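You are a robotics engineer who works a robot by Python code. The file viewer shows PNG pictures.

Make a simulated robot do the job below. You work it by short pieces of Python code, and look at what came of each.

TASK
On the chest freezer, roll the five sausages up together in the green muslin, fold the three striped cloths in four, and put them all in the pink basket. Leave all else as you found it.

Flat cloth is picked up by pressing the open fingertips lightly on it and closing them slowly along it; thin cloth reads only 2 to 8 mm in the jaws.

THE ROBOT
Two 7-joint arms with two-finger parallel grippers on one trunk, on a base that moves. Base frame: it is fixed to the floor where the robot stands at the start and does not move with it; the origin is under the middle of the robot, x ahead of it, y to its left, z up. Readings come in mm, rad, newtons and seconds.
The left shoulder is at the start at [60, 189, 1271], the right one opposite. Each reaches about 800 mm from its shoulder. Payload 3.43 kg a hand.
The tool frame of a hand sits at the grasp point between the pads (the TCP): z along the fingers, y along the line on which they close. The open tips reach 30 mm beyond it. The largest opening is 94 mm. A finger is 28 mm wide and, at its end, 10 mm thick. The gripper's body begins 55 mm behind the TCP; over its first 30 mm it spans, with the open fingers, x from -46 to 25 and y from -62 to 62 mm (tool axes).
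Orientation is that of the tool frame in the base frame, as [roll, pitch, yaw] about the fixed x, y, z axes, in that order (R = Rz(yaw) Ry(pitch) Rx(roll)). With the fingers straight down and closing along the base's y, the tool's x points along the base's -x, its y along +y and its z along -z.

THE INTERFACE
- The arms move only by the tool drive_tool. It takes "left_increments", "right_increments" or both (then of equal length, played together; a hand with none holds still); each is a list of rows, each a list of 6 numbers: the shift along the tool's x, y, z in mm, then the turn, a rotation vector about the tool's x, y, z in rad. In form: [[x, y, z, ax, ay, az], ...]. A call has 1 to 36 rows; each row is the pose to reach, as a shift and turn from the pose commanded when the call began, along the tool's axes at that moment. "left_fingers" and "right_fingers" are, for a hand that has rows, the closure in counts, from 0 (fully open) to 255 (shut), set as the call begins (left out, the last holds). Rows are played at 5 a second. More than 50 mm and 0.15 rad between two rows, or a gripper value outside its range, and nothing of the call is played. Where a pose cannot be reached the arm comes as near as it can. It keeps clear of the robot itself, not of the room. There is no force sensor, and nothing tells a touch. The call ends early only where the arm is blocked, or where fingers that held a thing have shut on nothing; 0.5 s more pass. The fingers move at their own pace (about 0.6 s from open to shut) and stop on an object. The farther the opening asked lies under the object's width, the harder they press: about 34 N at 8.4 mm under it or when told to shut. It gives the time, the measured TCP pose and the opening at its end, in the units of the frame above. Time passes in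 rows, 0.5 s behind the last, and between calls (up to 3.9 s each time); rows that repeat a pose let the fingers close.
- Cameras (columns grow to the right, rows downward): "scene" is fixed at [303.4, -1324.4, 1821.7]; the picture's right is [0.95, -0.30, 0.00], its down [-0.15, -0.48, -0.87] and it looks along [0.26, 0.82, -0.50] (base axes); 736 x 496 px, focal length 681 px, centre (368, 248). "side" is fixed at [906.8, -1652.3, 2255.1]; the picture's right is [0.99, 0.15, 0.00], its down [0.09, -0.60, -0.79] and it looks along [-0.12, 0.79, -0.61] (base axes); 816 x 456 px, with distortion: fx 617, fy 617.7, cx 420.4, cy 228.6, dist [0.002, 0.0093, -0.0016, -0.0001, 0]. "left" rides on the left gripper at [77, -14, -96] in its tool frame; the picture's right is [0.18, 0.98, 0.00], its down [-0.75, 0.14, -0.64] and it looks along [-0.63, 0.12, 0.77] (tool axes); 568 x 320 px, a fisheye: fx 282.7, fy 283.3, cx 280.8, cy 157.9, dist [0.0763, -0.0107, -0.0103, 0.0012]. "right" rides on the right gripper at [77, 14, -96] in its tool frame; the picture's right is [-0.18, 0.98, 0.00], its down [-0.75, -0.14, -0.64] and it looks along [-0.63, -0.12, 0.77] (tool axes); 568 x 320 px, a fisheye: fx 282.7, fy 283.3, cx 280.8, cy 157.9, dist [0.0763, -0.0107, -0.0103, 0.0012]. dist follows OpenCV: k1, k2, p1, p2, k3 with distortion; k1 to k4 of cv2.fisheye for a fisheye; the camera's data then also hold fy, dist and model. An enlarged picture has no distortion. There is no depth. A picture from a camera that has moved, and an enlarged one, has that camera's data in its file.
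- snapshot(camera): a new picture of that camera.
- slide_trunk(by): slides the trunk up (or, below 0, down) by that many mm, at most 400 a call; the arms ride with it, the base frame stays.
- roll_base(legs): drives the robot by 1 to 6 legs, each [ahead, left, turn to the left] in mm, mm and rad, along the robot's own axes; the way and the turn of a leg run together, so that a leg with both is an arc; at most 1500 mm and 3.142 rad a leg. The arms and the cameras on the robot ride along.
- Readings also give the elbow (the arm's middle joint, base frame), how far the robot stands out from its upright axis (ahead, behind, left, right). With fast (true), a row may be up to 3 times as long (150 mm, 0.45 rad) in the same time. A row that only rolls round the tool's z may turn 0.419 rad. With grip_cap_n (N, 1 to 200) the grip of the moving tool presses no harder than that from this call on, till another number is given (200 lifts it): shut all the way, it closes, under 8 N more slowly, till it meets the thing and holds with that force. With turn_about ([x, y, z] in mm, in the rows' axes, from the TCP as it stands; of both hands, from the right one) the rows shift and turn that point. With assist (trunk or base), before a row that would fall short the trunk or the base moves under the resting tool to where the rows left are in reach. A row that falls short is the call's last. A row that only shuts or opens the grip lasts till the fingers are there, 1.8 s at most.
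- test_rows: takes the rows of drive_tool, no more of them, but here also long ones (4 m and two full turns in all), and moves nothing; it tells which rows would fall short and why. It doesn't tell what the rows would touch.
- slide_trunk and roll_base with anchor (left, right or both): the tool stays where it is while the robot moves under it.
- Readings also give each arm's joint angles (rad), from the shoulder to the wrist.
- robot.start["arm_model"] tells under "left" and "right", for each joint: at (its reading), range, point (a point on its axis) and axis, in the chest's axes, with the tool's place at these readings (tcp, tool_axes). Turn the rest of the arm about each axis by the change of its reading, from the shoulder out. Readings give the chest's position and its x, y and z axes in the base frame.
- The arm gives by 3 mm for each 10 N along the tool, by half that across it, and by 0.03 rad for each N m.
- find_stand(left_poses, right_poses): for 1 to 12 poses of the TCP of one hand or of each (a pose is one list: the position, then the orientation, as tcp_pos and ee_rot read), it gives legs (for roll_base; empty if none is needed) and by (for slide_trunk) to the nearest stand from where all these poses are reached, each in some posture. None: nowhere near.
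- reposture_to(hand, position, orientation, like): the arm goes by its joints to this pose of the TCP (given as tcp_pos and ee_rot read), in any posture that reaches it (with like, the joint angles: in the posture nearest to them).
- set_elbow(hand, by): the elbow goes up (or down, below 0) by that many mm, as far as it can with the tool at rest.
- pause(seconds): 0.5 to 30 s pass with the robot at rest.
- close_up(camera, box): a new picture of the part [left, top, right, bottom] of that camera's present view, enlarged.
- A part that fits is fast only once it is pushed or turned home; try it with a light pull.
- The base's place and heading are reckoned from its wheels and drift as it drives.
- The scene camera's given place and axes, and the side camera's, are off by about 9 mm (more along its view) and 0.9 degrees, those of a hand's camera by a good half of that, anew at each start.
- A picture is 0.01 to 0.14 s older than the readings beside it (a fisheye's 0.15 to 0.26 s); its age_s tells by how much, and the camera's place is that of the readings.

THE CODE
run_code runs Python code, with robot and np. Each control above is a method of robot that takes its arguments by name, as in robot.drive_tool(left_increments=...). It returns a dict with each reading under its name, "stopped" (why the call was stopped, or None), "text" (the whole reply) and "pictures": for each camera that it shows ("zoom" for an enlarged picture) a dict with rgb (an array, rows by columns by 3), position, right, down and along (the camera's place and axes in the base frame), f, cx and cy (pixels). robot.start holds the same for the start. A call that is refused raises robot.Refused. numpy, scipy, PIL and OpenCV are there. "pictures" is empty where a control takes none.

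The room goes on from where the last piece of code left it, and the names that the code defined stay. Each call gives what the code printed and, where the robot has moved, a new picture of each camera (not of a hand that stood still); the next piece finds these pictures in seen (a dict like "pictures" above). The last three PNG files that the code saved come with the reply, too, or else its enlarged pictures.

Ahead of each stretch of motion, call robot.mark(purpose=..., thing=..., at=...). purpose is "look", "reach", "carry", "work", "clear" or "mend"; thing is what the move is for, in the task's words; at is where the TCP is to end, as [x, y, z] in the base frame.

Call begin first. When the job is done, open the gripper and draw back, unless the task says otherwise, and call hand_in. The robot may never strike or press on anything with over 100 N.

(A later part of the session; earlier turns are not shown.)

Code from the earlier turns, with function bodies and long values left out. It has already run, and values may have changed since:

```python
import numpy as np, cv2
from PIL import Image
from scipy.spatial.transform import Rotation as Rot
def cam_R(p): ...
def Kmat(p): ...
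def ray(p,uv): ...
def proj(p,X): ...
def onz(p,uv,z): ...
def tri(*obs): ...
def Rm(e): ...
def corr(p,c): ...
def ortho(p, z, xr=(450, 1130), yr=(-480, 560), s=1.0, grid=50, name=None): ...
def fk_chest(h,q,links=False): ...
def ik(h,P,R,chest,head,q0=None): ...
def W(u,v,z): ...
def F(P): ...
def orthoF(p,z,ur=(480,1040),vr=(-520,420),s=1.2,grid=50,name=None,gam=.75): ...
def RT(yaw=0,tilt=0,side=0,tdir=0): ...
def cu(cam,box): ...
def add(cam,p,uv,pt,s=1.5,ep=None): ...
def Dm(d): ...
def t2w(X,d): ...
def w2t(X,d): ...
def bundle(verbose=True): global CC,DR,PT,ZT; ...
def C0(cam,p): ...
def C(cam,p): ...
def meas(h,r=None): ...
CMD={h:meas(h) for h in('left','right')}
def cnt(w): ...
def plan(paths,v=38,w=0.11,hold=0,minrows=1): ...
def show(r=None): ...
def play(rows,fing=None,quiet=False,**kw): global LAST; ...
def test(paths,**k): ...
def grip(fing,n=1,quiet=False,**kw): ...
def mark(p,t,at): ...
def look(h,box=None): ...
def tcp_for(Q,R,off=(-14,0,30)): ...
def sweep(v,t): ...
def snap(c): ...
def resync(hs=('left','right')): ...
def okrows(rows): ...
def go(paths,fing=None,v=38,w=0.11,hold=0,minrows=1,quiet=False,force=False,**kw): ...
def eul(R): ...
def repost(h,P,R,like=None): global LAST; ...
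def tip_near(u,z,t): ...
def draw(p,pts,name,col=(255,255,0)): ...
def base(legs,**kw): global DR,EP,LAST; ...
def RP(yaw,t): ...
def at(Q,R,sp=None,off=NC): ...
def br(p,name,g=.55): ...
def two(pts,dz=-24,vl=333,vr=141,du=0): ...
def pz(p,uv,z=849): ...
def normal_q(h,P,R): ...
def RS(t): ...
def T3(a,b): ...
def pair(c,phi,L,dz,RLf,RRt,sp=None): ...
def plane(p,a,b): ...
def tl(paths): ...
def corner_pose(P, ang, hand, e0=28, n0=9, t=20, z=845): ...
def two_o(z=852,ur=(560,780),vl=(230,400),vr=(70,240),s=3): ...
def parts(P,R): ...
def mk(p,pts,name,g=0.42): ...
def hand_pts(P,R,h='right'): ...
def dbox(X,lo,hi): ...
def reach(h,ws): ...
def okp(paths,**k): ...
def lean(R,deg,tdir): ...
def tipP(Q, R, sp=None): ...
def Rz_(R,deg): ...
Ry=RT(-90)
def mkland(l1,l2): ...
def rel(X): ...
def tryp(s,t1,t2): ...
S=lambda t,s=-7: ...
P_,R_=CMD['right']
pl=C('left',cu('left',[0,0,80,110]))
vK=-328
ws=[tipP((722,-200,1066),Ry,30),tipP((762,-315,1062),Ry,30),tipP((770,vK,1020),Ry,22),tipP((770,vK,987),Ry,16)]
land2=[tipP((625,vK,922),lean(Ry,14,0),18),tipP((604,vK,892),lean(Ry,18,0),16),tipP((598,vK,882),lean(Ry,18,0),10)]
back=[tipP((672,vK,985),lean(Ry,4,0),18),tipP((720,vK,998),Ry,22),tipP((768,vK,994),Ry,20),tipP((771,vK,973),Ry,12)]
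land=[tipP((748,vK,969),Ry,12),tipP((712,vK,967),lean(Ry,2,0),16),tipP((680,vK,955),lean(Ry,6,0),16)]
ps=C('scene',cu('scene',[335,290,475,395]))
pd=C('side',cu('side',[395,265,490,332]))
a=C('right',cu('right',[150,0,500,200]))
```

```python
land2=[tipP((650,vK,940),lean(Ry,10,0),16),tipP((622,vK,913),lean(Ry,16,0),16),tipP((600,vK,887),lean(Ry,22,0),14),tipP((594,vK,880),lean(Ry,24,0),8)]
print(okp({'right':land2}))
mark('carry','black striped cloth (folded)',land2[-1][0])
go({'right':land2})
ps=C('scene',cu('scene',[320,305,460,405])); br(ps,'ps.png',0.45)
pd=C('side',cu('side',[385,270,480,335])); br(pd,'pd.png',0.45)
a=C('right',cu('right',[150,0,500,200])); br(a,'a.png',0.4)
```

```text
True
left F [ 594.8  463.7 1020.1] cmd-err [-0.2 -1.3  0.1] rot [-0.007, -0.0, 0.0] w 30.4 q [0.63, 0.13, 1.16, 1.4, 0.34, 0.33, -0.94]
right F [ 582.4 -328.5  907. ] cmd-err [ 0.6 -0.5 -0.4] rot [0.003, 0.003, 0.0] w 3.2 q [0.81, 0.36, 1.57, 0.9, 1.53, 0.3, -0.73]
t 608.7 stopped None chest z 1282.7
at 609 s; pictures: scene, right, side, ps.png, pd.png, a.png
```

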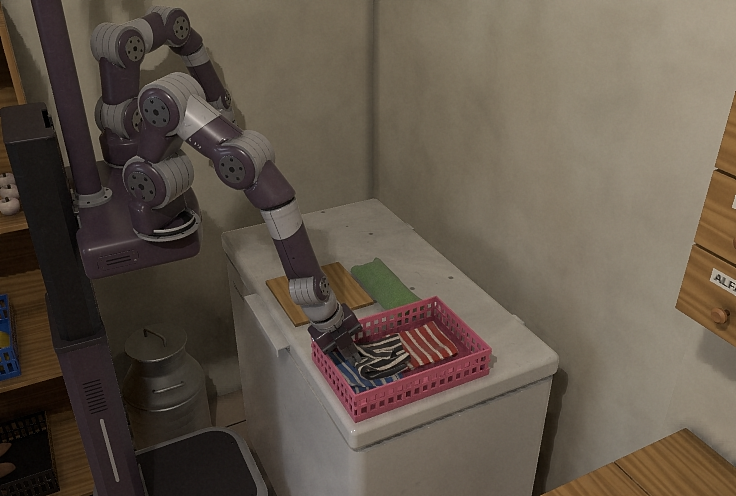

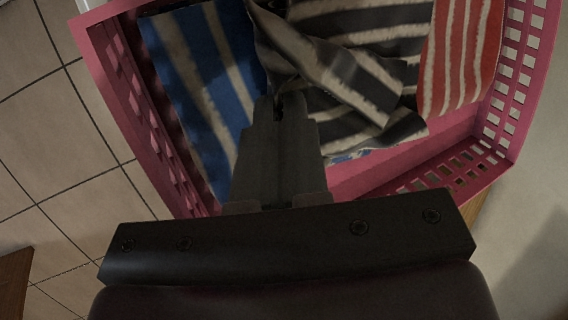

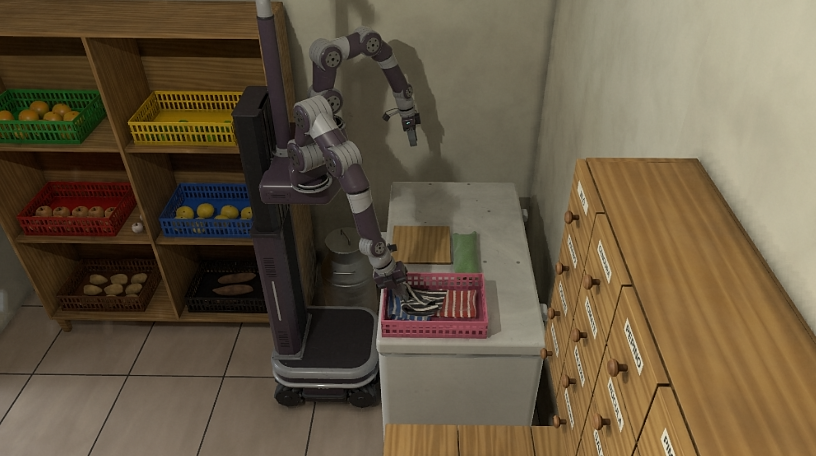

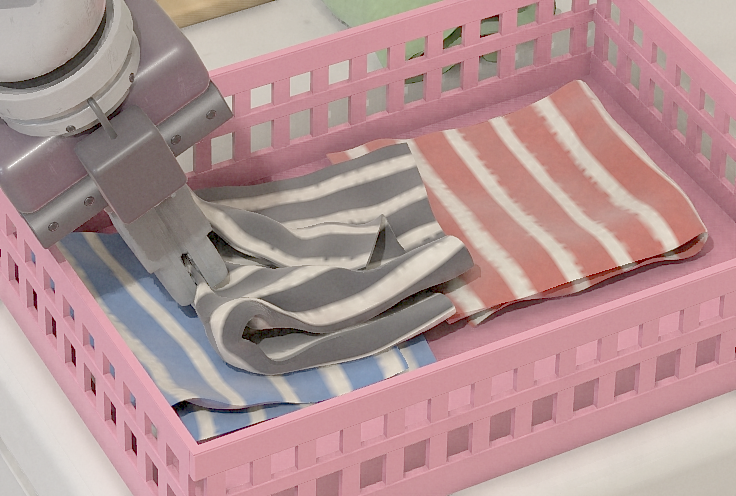

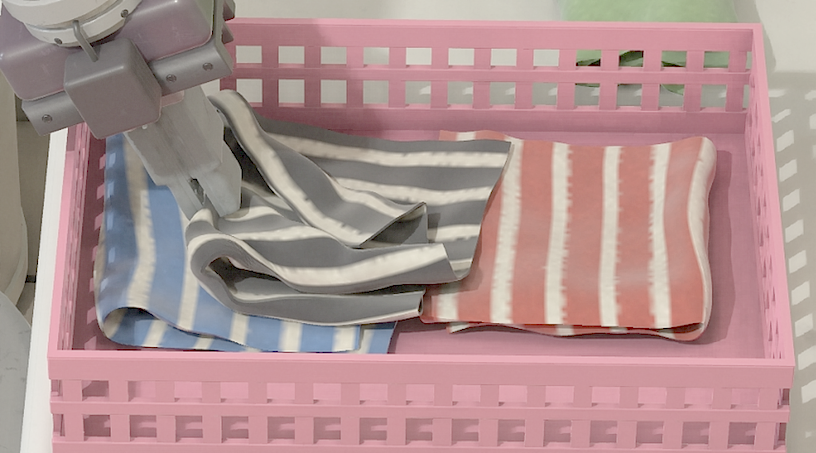

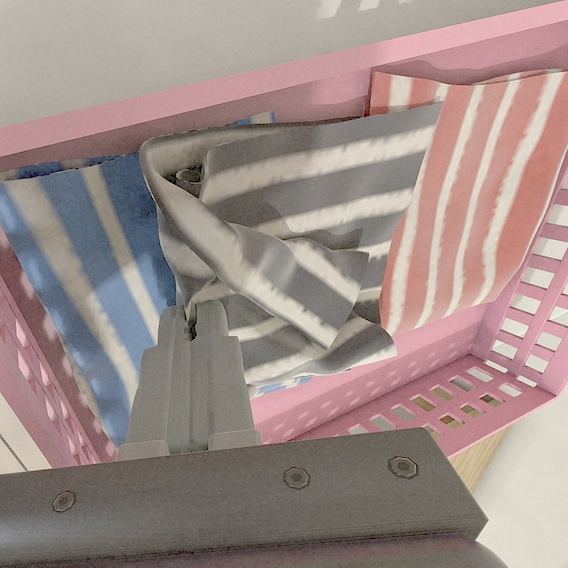

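```python
vK=-328; vT=-35
up=[tipP((612,vK,912),lean(Ry,16,0),16),tipP((655,vK,965),lean(Ry,7,0),22),tipP((685,vK,1015),lean(Ry,2,0),26),tipP((700,vK+25,1062),Ry,28),tipP((725,-170,1066),Ry,34),tipP((742,vT-15,1030),Ry,30),tipP((744,vT,990),Ry,20)]
print(okp({'right':up}))
mark('mend','black striped cloth (folded)',(590,vT,905))
go({'right':up})
ps=C('scene',cu('scene',[305,235,415,320])); br(ps,'ps.png',0.45)
pd=C('side',cu('side',[408,205,488,265])); br(pd,'pd.png',0.45)
a=C('right',cu('right',[170,0,390,130])); br(a,'a.png',0.4)
```

```text
True
left F [ 594.8  464.4 1019.7] cmd-err [-0.2 -0.6 -0.3] rot [-0.008, -0.0, -0.0] w 30.4 q [0.63, 0.13, 1.16, 1.4, 0.35, 0.33, -0.95]
right F [ 744.3  -35.  1020.3] cmd-err [ 0.3 -0.   0.3] rot [-0.002, 0.001, 0.002] w 3.2 q [-0.16, 1.01, -0.08, 1.63, 0.0, 0.58, 1.72]
t 614.3 stopped None chest z 1283.0
at 615 s; pictures: scene, right, side, ps.png, pd.png, a.png
```

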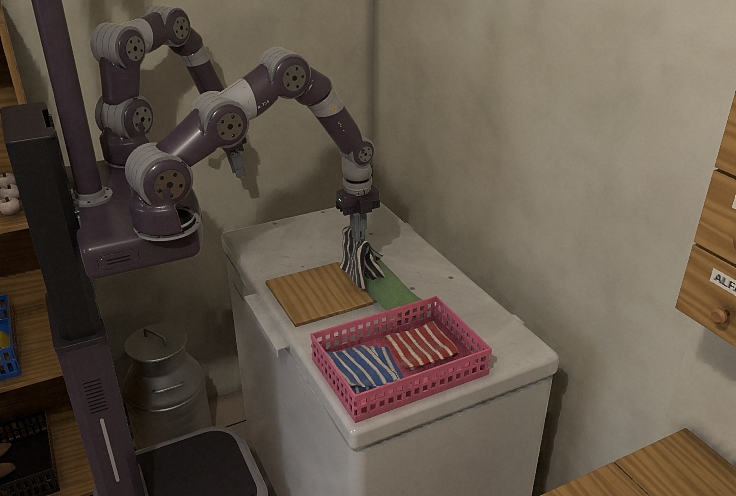

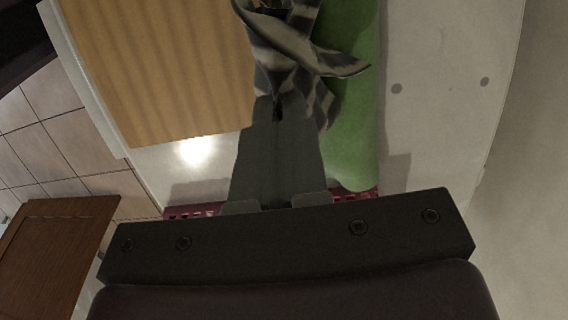

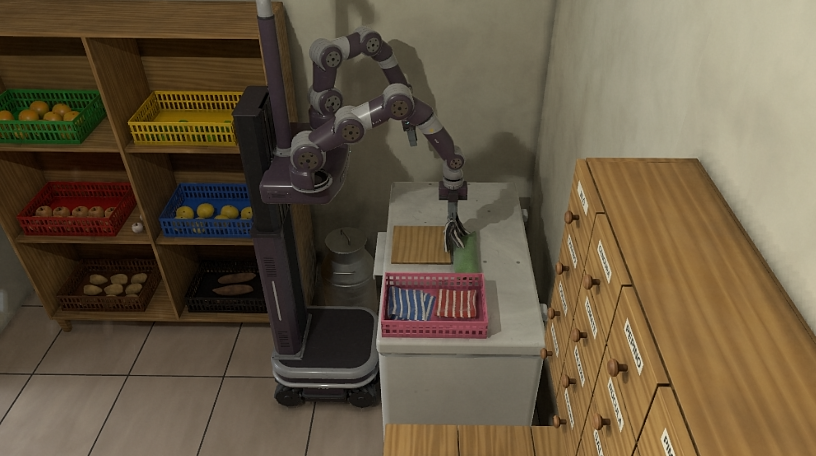

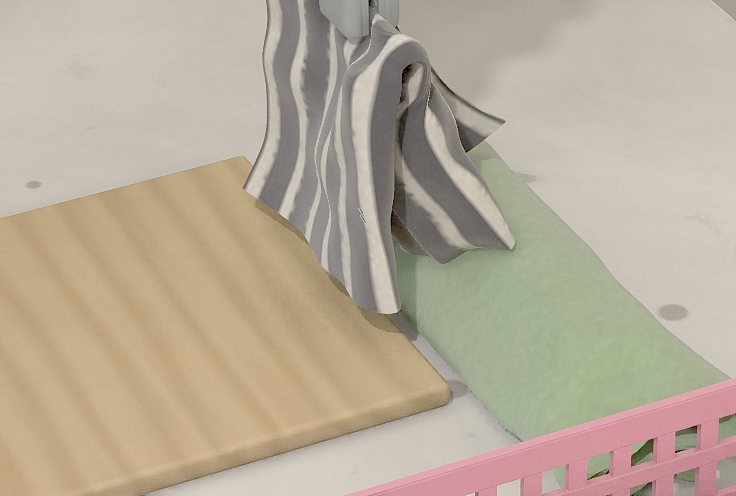

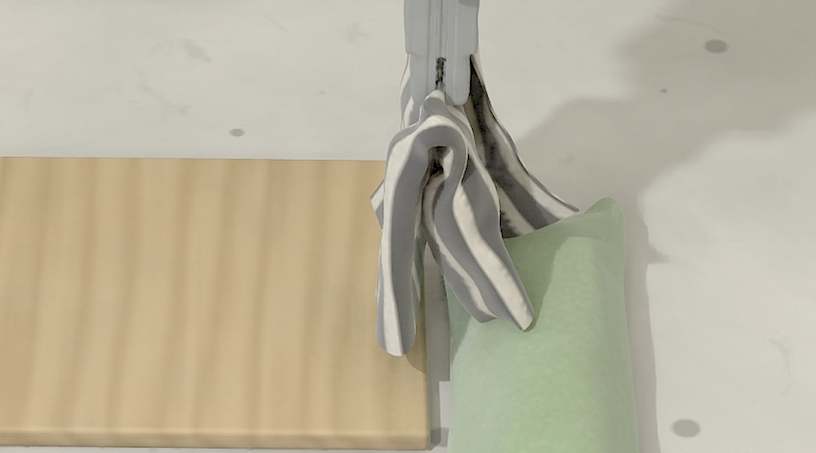

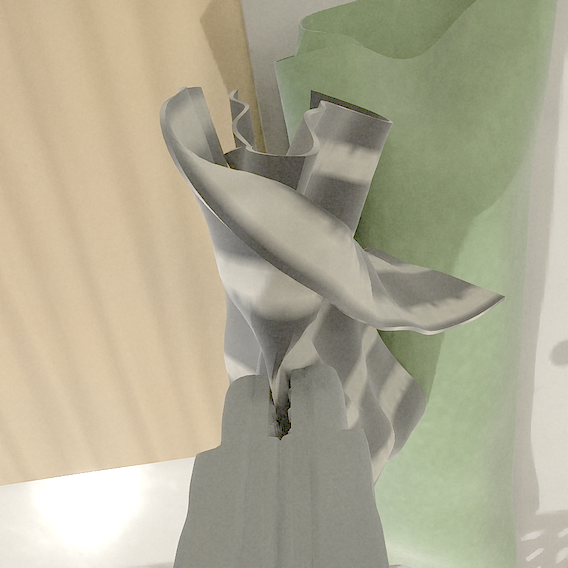

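```python
Rm=lambda d: lean(Ry,-d,0)
ws=[tipP((716,vT,986),Rm(18),12),tipP((714,vT,962),Rm(20),10),tipP((720,vT,942),Rm(18),10)]
ws2=[tipP((714,vT,918),Rm(12),12),tipP((692,vT,892),Rm(5),12),tipP((672,vT,874),Ry,12)]
print(okp({'right':ws}),okp({'right':ws+ws2}))
mark('mend','black striped cloth: open the second fold',(672,vT,904))
go({'right':ws})
ps=C('scene',cu('scene',[290,240,410,325])); br(ps,'ps.png',0.45)
pd=C('side',cu('side',[398,208,488,268])); br(pd,'pd.png',0.45)
a=C('right',cu('right',[130,0,430,160])); br(a,'a.png',0.4)
```

```text
False False
Traceback (most recent call last):
  File "code273", line 6, in <module>
    go({'right':ws})
    ~~^^^^^^^^^^^^^^
  File "code37", line 14, in go
    if not ok and not force: raise RuntimeError('not played: '+txt)
                             ^^^^^^^^^^^^^^^^^^^^^^^^^^^^^^^^^^^^^^
RuntimeError: not played: right hand would fall short: row 4, 5, 6, 7, 8, 9 (row 4: joint 3, 6 at its end (1 is at the shoulder); short by 2.0 mm and 0.052 rad; the last pose is in reach with the trunk moved by 50.0 mm; with assist the robot looks for a place from which the rows are in reach)
at 615 s; pictures: scene, side
```

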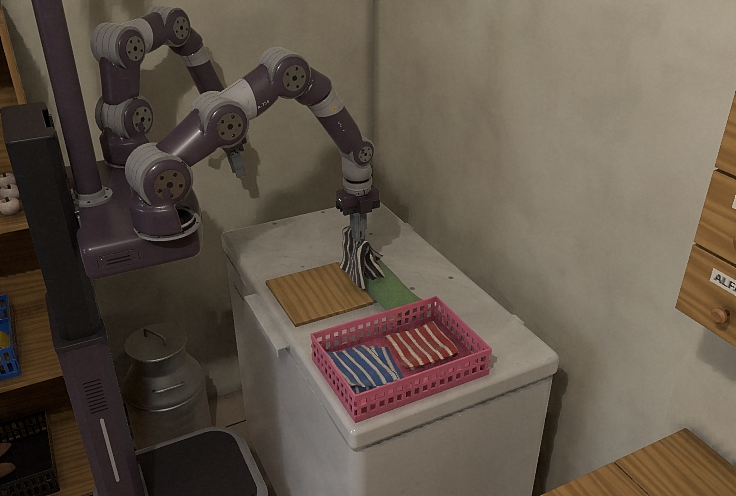

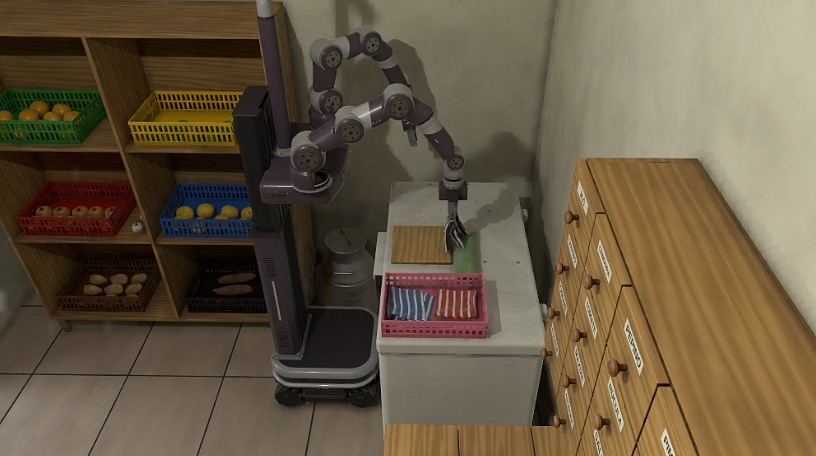

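```python
best=None
for d in (16,14,12,10):
    ws=[tipP((712,vT,984),Rm(d-2),12),tipP((708,vT,964),Rm(d),10),tipP((720,vT,944),Rm(d-1),10)]
    ws2=[tipP((716,vT,918),Rm(d-5),12),tipP((692,vT,892),Rm(4),12),tipP((672,vT,874),Ry,12)]
    if okp({'right':ws+ws2}): best=d; break
print(best)
if best:
    go({'right':ws})
    ps=C('scene',cu('scene',[290,240,410,325])); br(ps,'ps.png',0.45)
    pd=C('side',cu('side',[398,208,488,268])); br(pd,'pd.png',0.45)
    a=C('right',cu('right',[130,0,430,160])); br(a,'a.png',0.4)
```

```text
16
Traceback (most recent call last):
  File "code15", line 59, in play
    if not quiet: show()
                  ~~~~^^
  File "code15", line 44, in show
    P,R=meas(h,r)
        ~~~~^^^^^
  File "code15", line 8, in meas
    r=r or LAST;return np.array(r[h+'_tcp_pos'],float),Rm(r[h+'_ee_rot'])
                                                       ~~^^^^^^^^^^^^^^^^
  File "code273", line 1, in <lambda>
    Rm=lambda d: lean(Ry,-d,0)
                         ^^
TypeError: bad operand type for unary -: 'list'
at 617 s; pictures: scene, right, side
```

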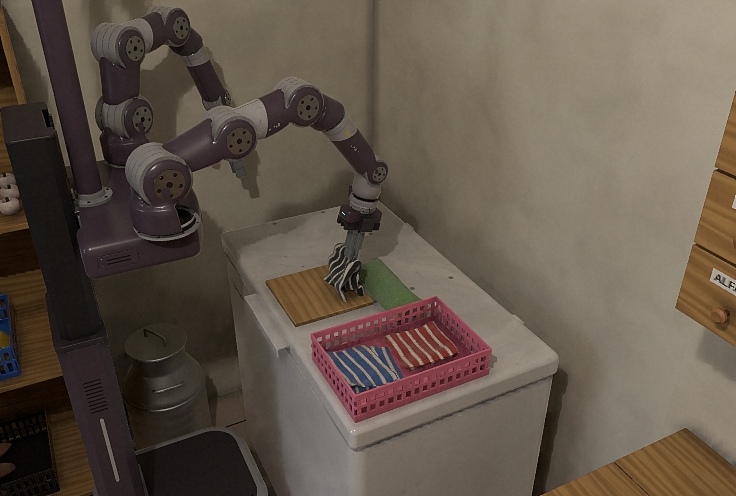

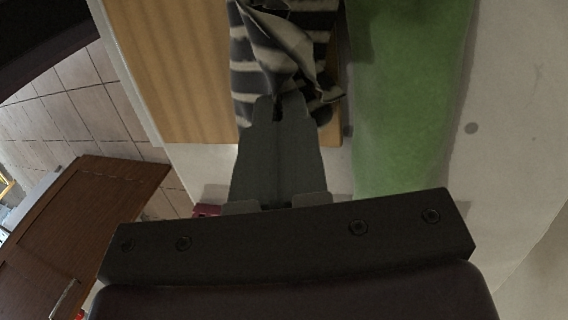

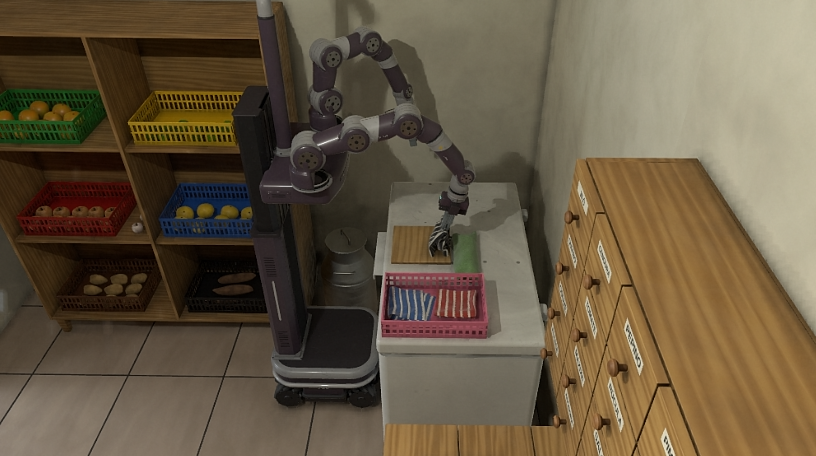

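```python
Rm=lambda e: Rot.from_euler('xyz',e).as_matrix()
LB=lambda d: lean(Ry,-d,0)
show()
ps=C('scene',cu('scene',[300,235,400,315])); br(ps,'ps.png',0.45)
pd=C('side',cu('side',[408,208,478,265])); br(pd,'pd.png',0.45)
a=C('right',cu('right',[170,0,390,160])); br(a,'a.png',0.4)
```

```text
left F [ 594.7  464.4 1019.8] cmd-err [-0.3 -0.6 -0.2] rot [-0.008, -0.0, -0.0] w 30.4 q [0.63, 0.13, 1.16, 1.4, 0.35, 0.33, -0.95]
right F [728.  -35.5 972.6] cmd-err [ 0.2 -0.5 -0.4] rot [0.002, 0.002, 0.003] w 3.2 q [-0.14, 1.24, -0.1, 1.37, 0.05, 0.89, 1.67]
t 616.6 stopped None chest z 1283.0
at 617 s; pictures: ps.png, pd.png, a.png
```

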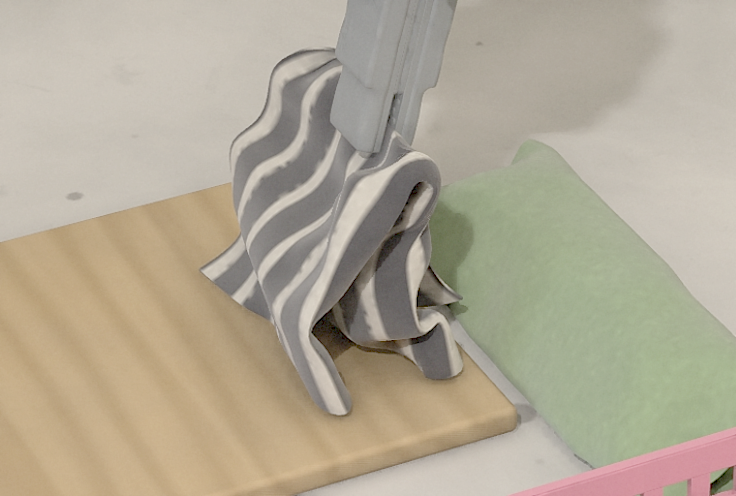

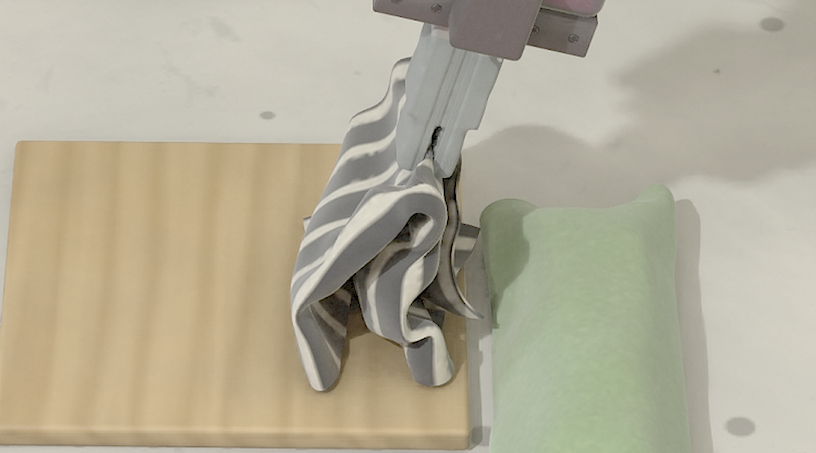

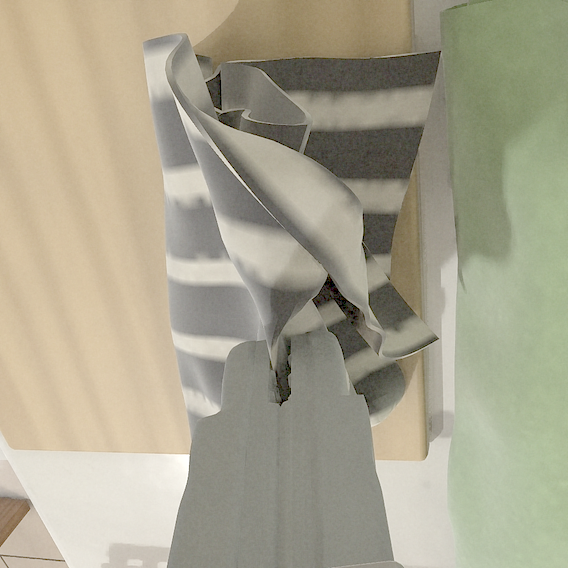

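```python
vZ=195
LF=lambda d: lean(Ry,d,0)
ws=[tipP((712,vT,1000),LB(4),20),tipP((660,80,1008),LF(14),30),tipP((585,vZ,995),LF(32),30),tipP((580,vZ,966),LF(34),14),tipP((604,vZ,958),LF(34),14),tipP((640,vZ,940),LF(32),14)]
ws2=[tipP((672,vZ,908),LF(24),14),tipP((692,vZ,878),LF(12),12),tipP((696,vZ,862),LF(4),8)]
print(okp({'right':ws}),okp({'right':ws+ws2}))
if not okp({'right':ws+ws2}): tl({'right':ws+ws2})
```

```text
False False
right hand would fall short: row 3, 4, 5, 6 (row 3: joint 3, 7 at its end (1 is at the shoulder); short by 57.0 mm and 0.14 rad; another posture of the arm reaches the last pose; with assist the robot looks for a place from which the rows are in reach)
at 617 s; pictures: scene, side
```

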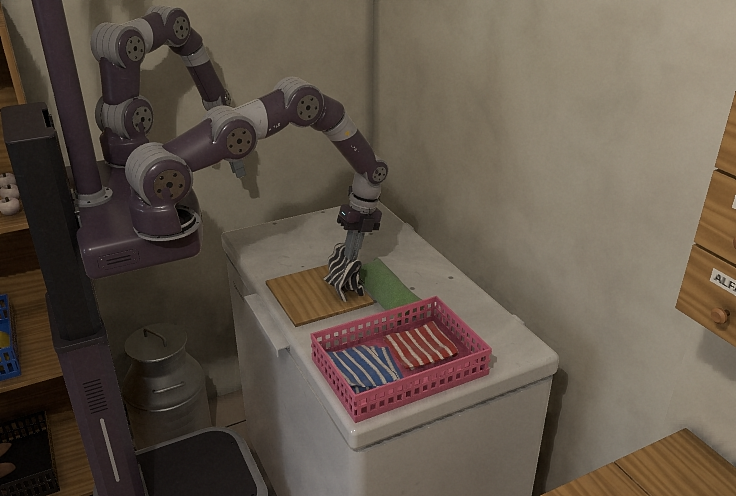

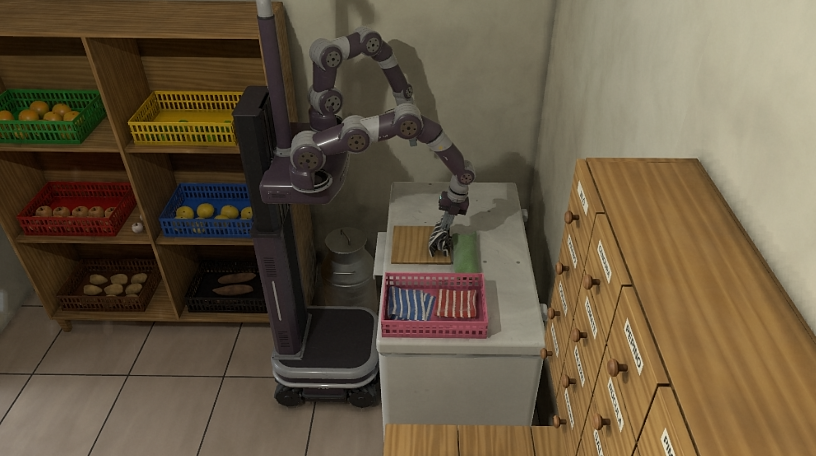

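```python
def lam(S0,al,L=32):
    d=np.array([np.cos(np.radians(al)),np.sin(np.radians(al))]); R0=RT(al-90)
    Lr=lambda t: lean(R0,t,al)
    p=lambda x,z:(S0[0]+d[0]*x,S0[1]+d[1]*x,z)
    w1=[tipP((708,vT,1002),LB(5),20),tipP(((708+S0[0])/2,(vT+S0[1])/2,1012),lean(RT((-90+al-90)/2),L*0.35,al),30),tipP(p(0,1004),Lr(L),30),tipP(p(-3,975),Lr(L+2),14),tipP(p(20,967),Lr(L+2),14),tipP(p(56,950),Lr(L),14)]
    w2=[tipP(p(90,918),Lr(L*0.75),14),tipP(p(110,888),Lr(12),12),tipP(p(114,872),Lr(4),8)]
    return w1,w2
for S0,al in (((650,-95),90),((640,-95),80),((620,-85),70)):
    w1,w2=lam(S0,al); print(S0,al,okp({'right':w1},w=0.14),reach('right',w1+w2))
```

```text
(650, -95) 90 True True
(640, -95) 80 True True
(620, -85) 70 True True
at 617 s; pictures: scene, side
```

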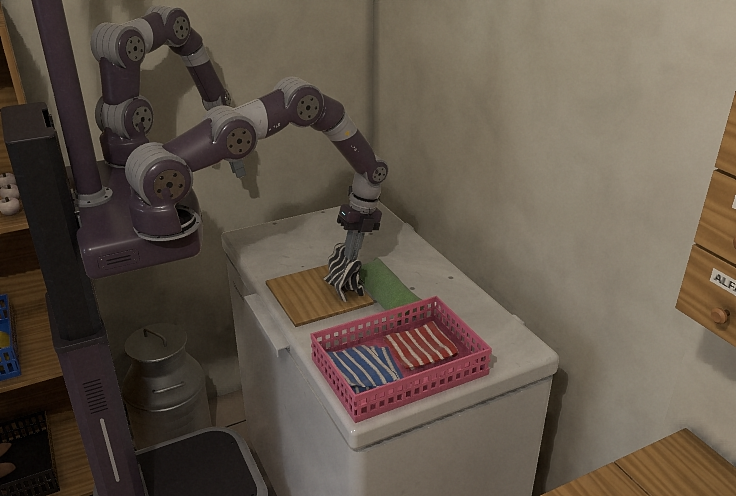

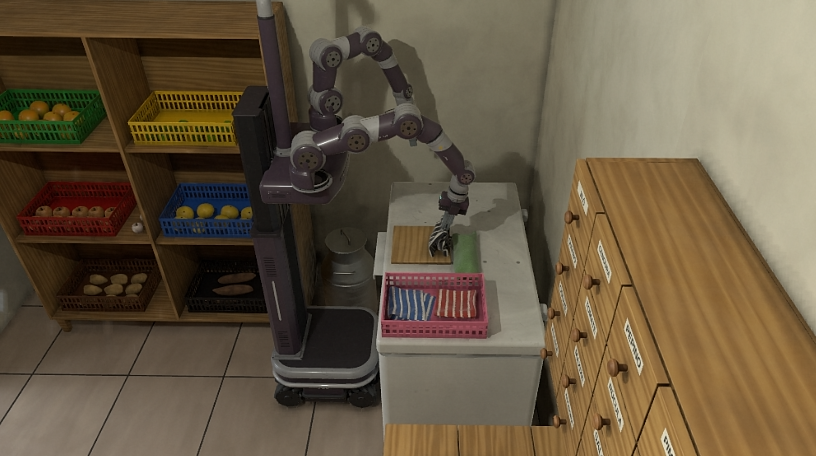

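```python
w1,w2=lam((645,-92),90)
mark('mend','black striped cloth: open the second fold',w2[-1][0])
go({'right':w1},w=0.14)
ps=C('scene',cu('scene',[265,232,385,325])); br(ps,'ps.png',0.45)
pd=C('side',cu('side',[385,205,470,268])); br(pd,'pd.png',0.45)
a=C('right',cu('right',[150,0,520,200])); br(a,'a.png',0.4)
```

```text
left F [ 594.7  464.  1019.9] cmd-err [-0.3 -1.  -0.1] rot [-0.008, -0.0, -0.0] w 30.4 q [0.63, 0.13, 1.16, 1.4, 0.34, 0.33, -0.94]
right F [645.4 -53.3 975.4] cmd-err [ 0.4 -1.4 -0. ] rot [0.005, -0.0, -0.002] w 2.9 q [0.16, 0.83, 0.41, 1.73, 1.16, 0.61, -1.27]
t 623.2 stopped None chest z 1282.9
at 623 s; pictures: scene, right, side, ps.png, pd.png, a.png
```

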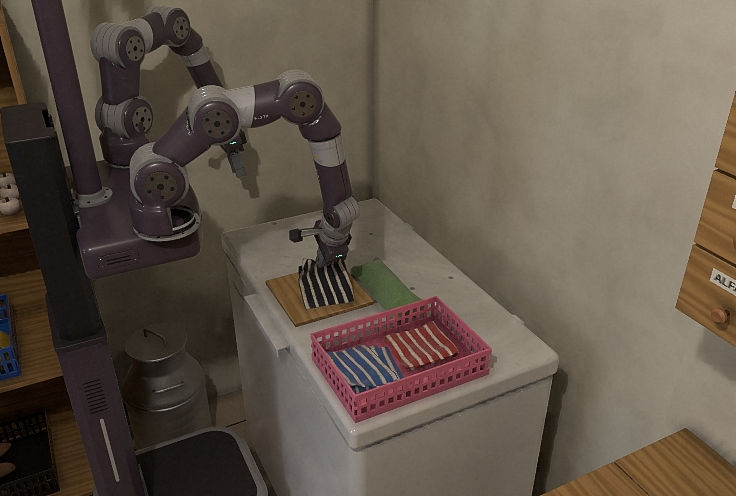

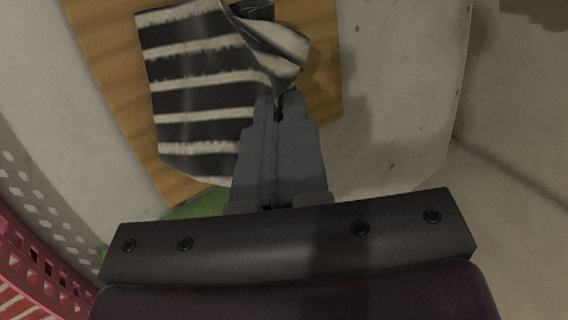

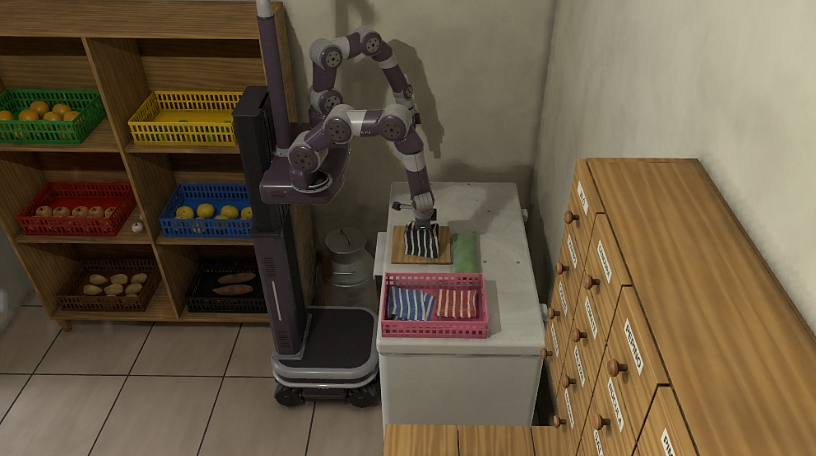

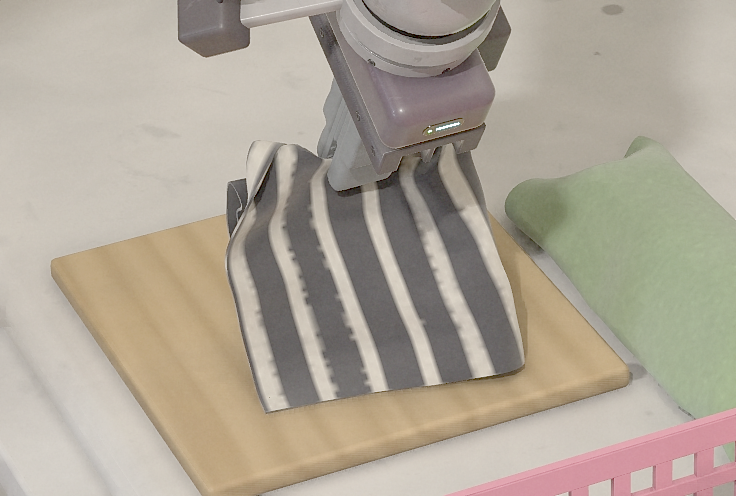

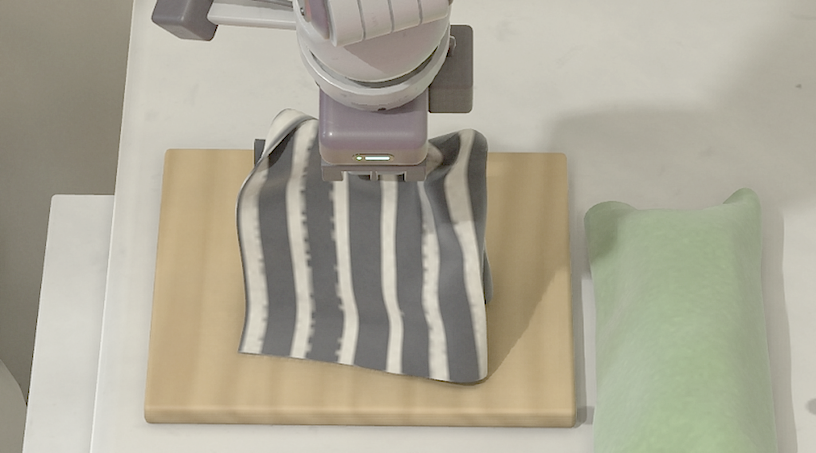

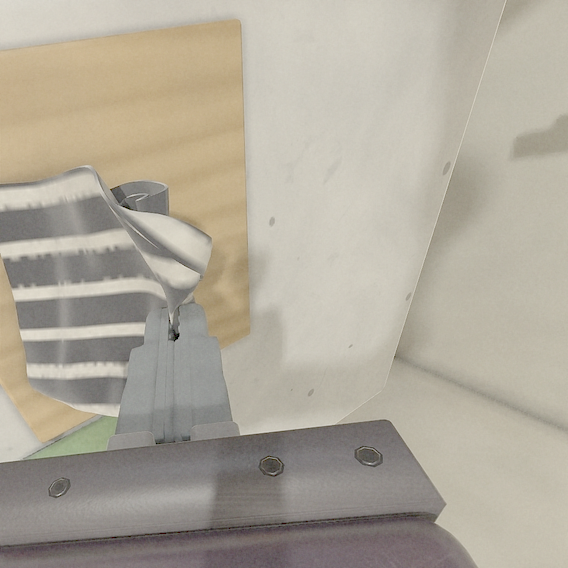

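```python
ws=[((580,380,1005),RP(-30,25)),((560,235,965),RP(-68,45))]
print(okp({'left':ws},w=0.14))
mark('look','black striped cloth: hidden flared corner',ws[-1][0])
go({'left':ws},fing={'left':90},w=0.14)
pl=C('left',cu('left',[150,0,420,170])); br(pl,'pl.png',0.42)
```

```text
True
left F [560.3 235.3 965.3] cmd-err [0.3 0.3 0.3] rot [-0.005, 0.003, 0.002] w 89.9 q [0.43, 0.19, 1.56, 1.31, 1.44, 0.8, -3.02]
right F [645.3 -53.  975.2] cmd-err [ 0.3 -1.1 -0.2] rot [0.005, -0.0, -0.002] w 2.9 q [0.16, 0.86, 0.35, 1.77, 1.18, 0.61, -1.29]
t 626.9 stopped None chest z 1283.0
at 627 s; pictures: scene, left, side, pl.png
```

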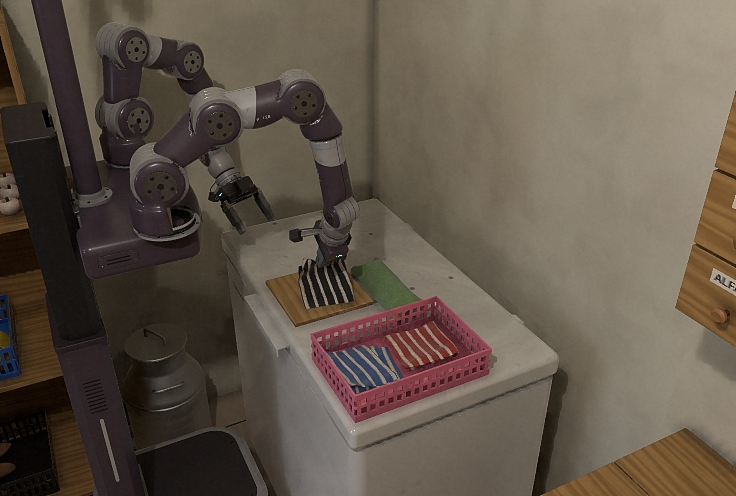

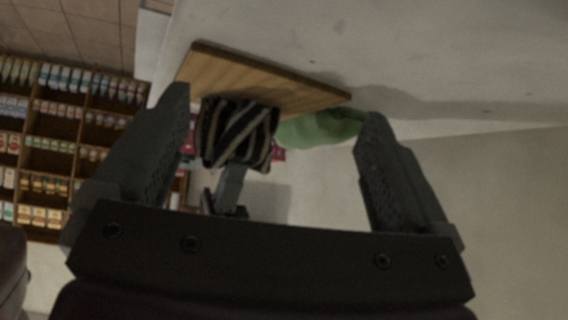

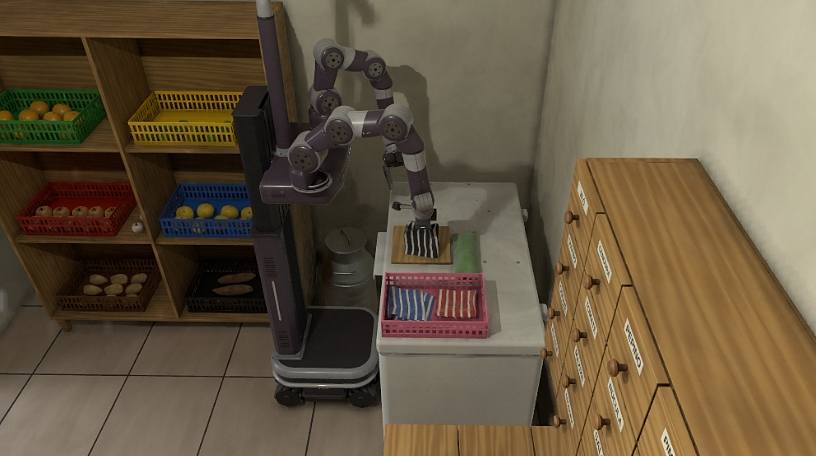

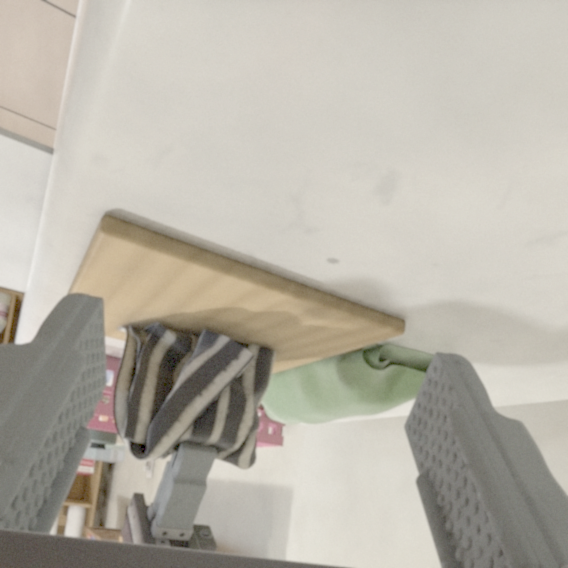

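```python
import inspect
show()
a=C('scene',cu('scene',[265,215,405,325])); br(a,'a.png',.45)
b=C('side',cu('side',[375,185,485,268])); br(b,'b.png',.45)
c=C('left',cu('left',[150,0,420,200])); br(c,'c.png',.45)
```

```text
left F [560.3 235.3 965.3] cmd-err [0.3 0.3 0.3] rot [-0.005, 0.003, 0.002] w 89.9 q [0.43, 0.19, 1.56, 1.31, 1.44, 0.8, -3.02]
right F [645.3 -53.  975.2] cmd-err [ 0.3 -1.1 -0.2] rot [0.005, -0.0, -0.002] w 2.9 q [0.16, 0.86, 0.35, 1.77, 1.18, 0.61, -1.29]
t 626.9 stopped None chest z 1283.0
at 627 s; pictures: a.png, b.png, c.png
```

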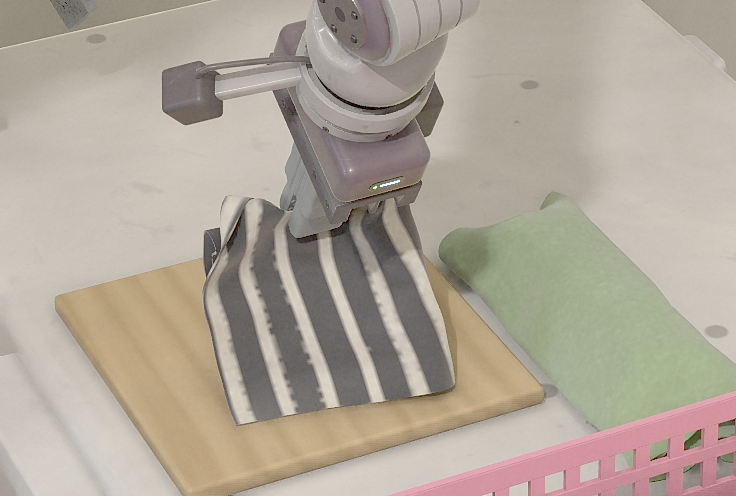

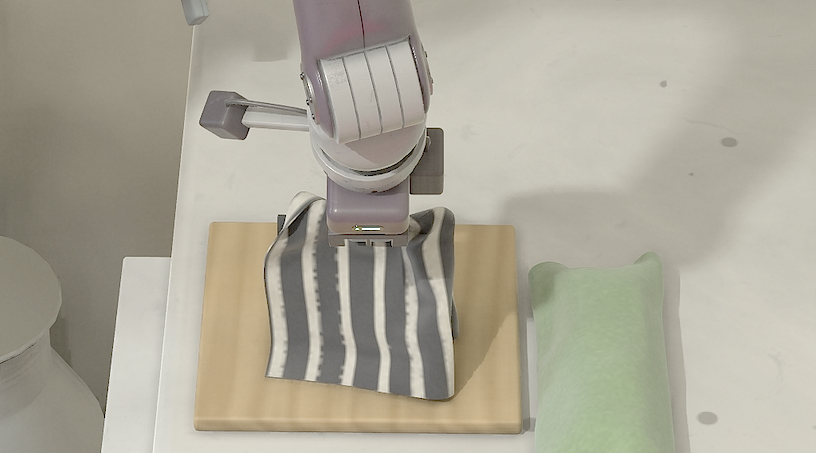

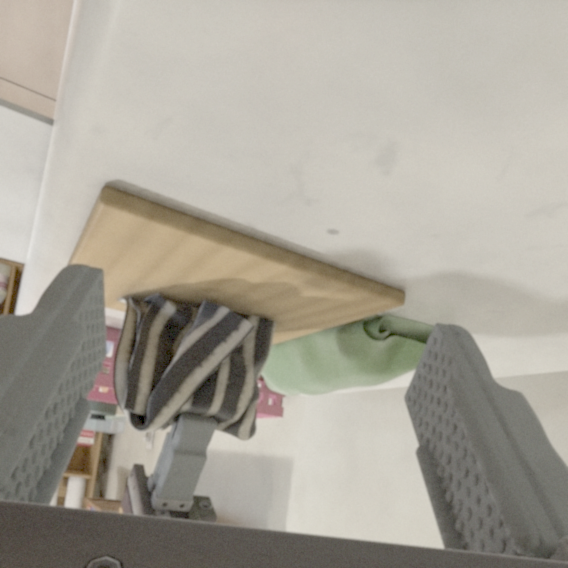

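```python
c=C('left',cu('left',[190,80,300,190]))
im=np.clip((c['rgb']/255.)**.42*280,0,255).astype(np.uint8)[::-1,::-1]
Image.fromarray(cv2.resize(im,None,fx=1.6,fy=1.6,interpolation=cv2.INTER_CUBIC)).save('c.png')
r=C('right',robot.snapshot(camera='right')['pictures']['right']); Image.fromarray(cv2.resize(np.clip((r['rgb']/255.)**.5*280,0,255).astype(np.uint8),None,fx=2,fy=2,interpolation=cv2.INTER_CUBIC)).save('r.png')
s=snap('side'); Image.fromarray(cv2.resize(s['rgb'],None,fx=1.6,fy=1.6,interpolation=cv2.INTER_CUBIC)).save('s.png')
```

```text
at 627 s; pictures: c.png, r.png, s.png
```

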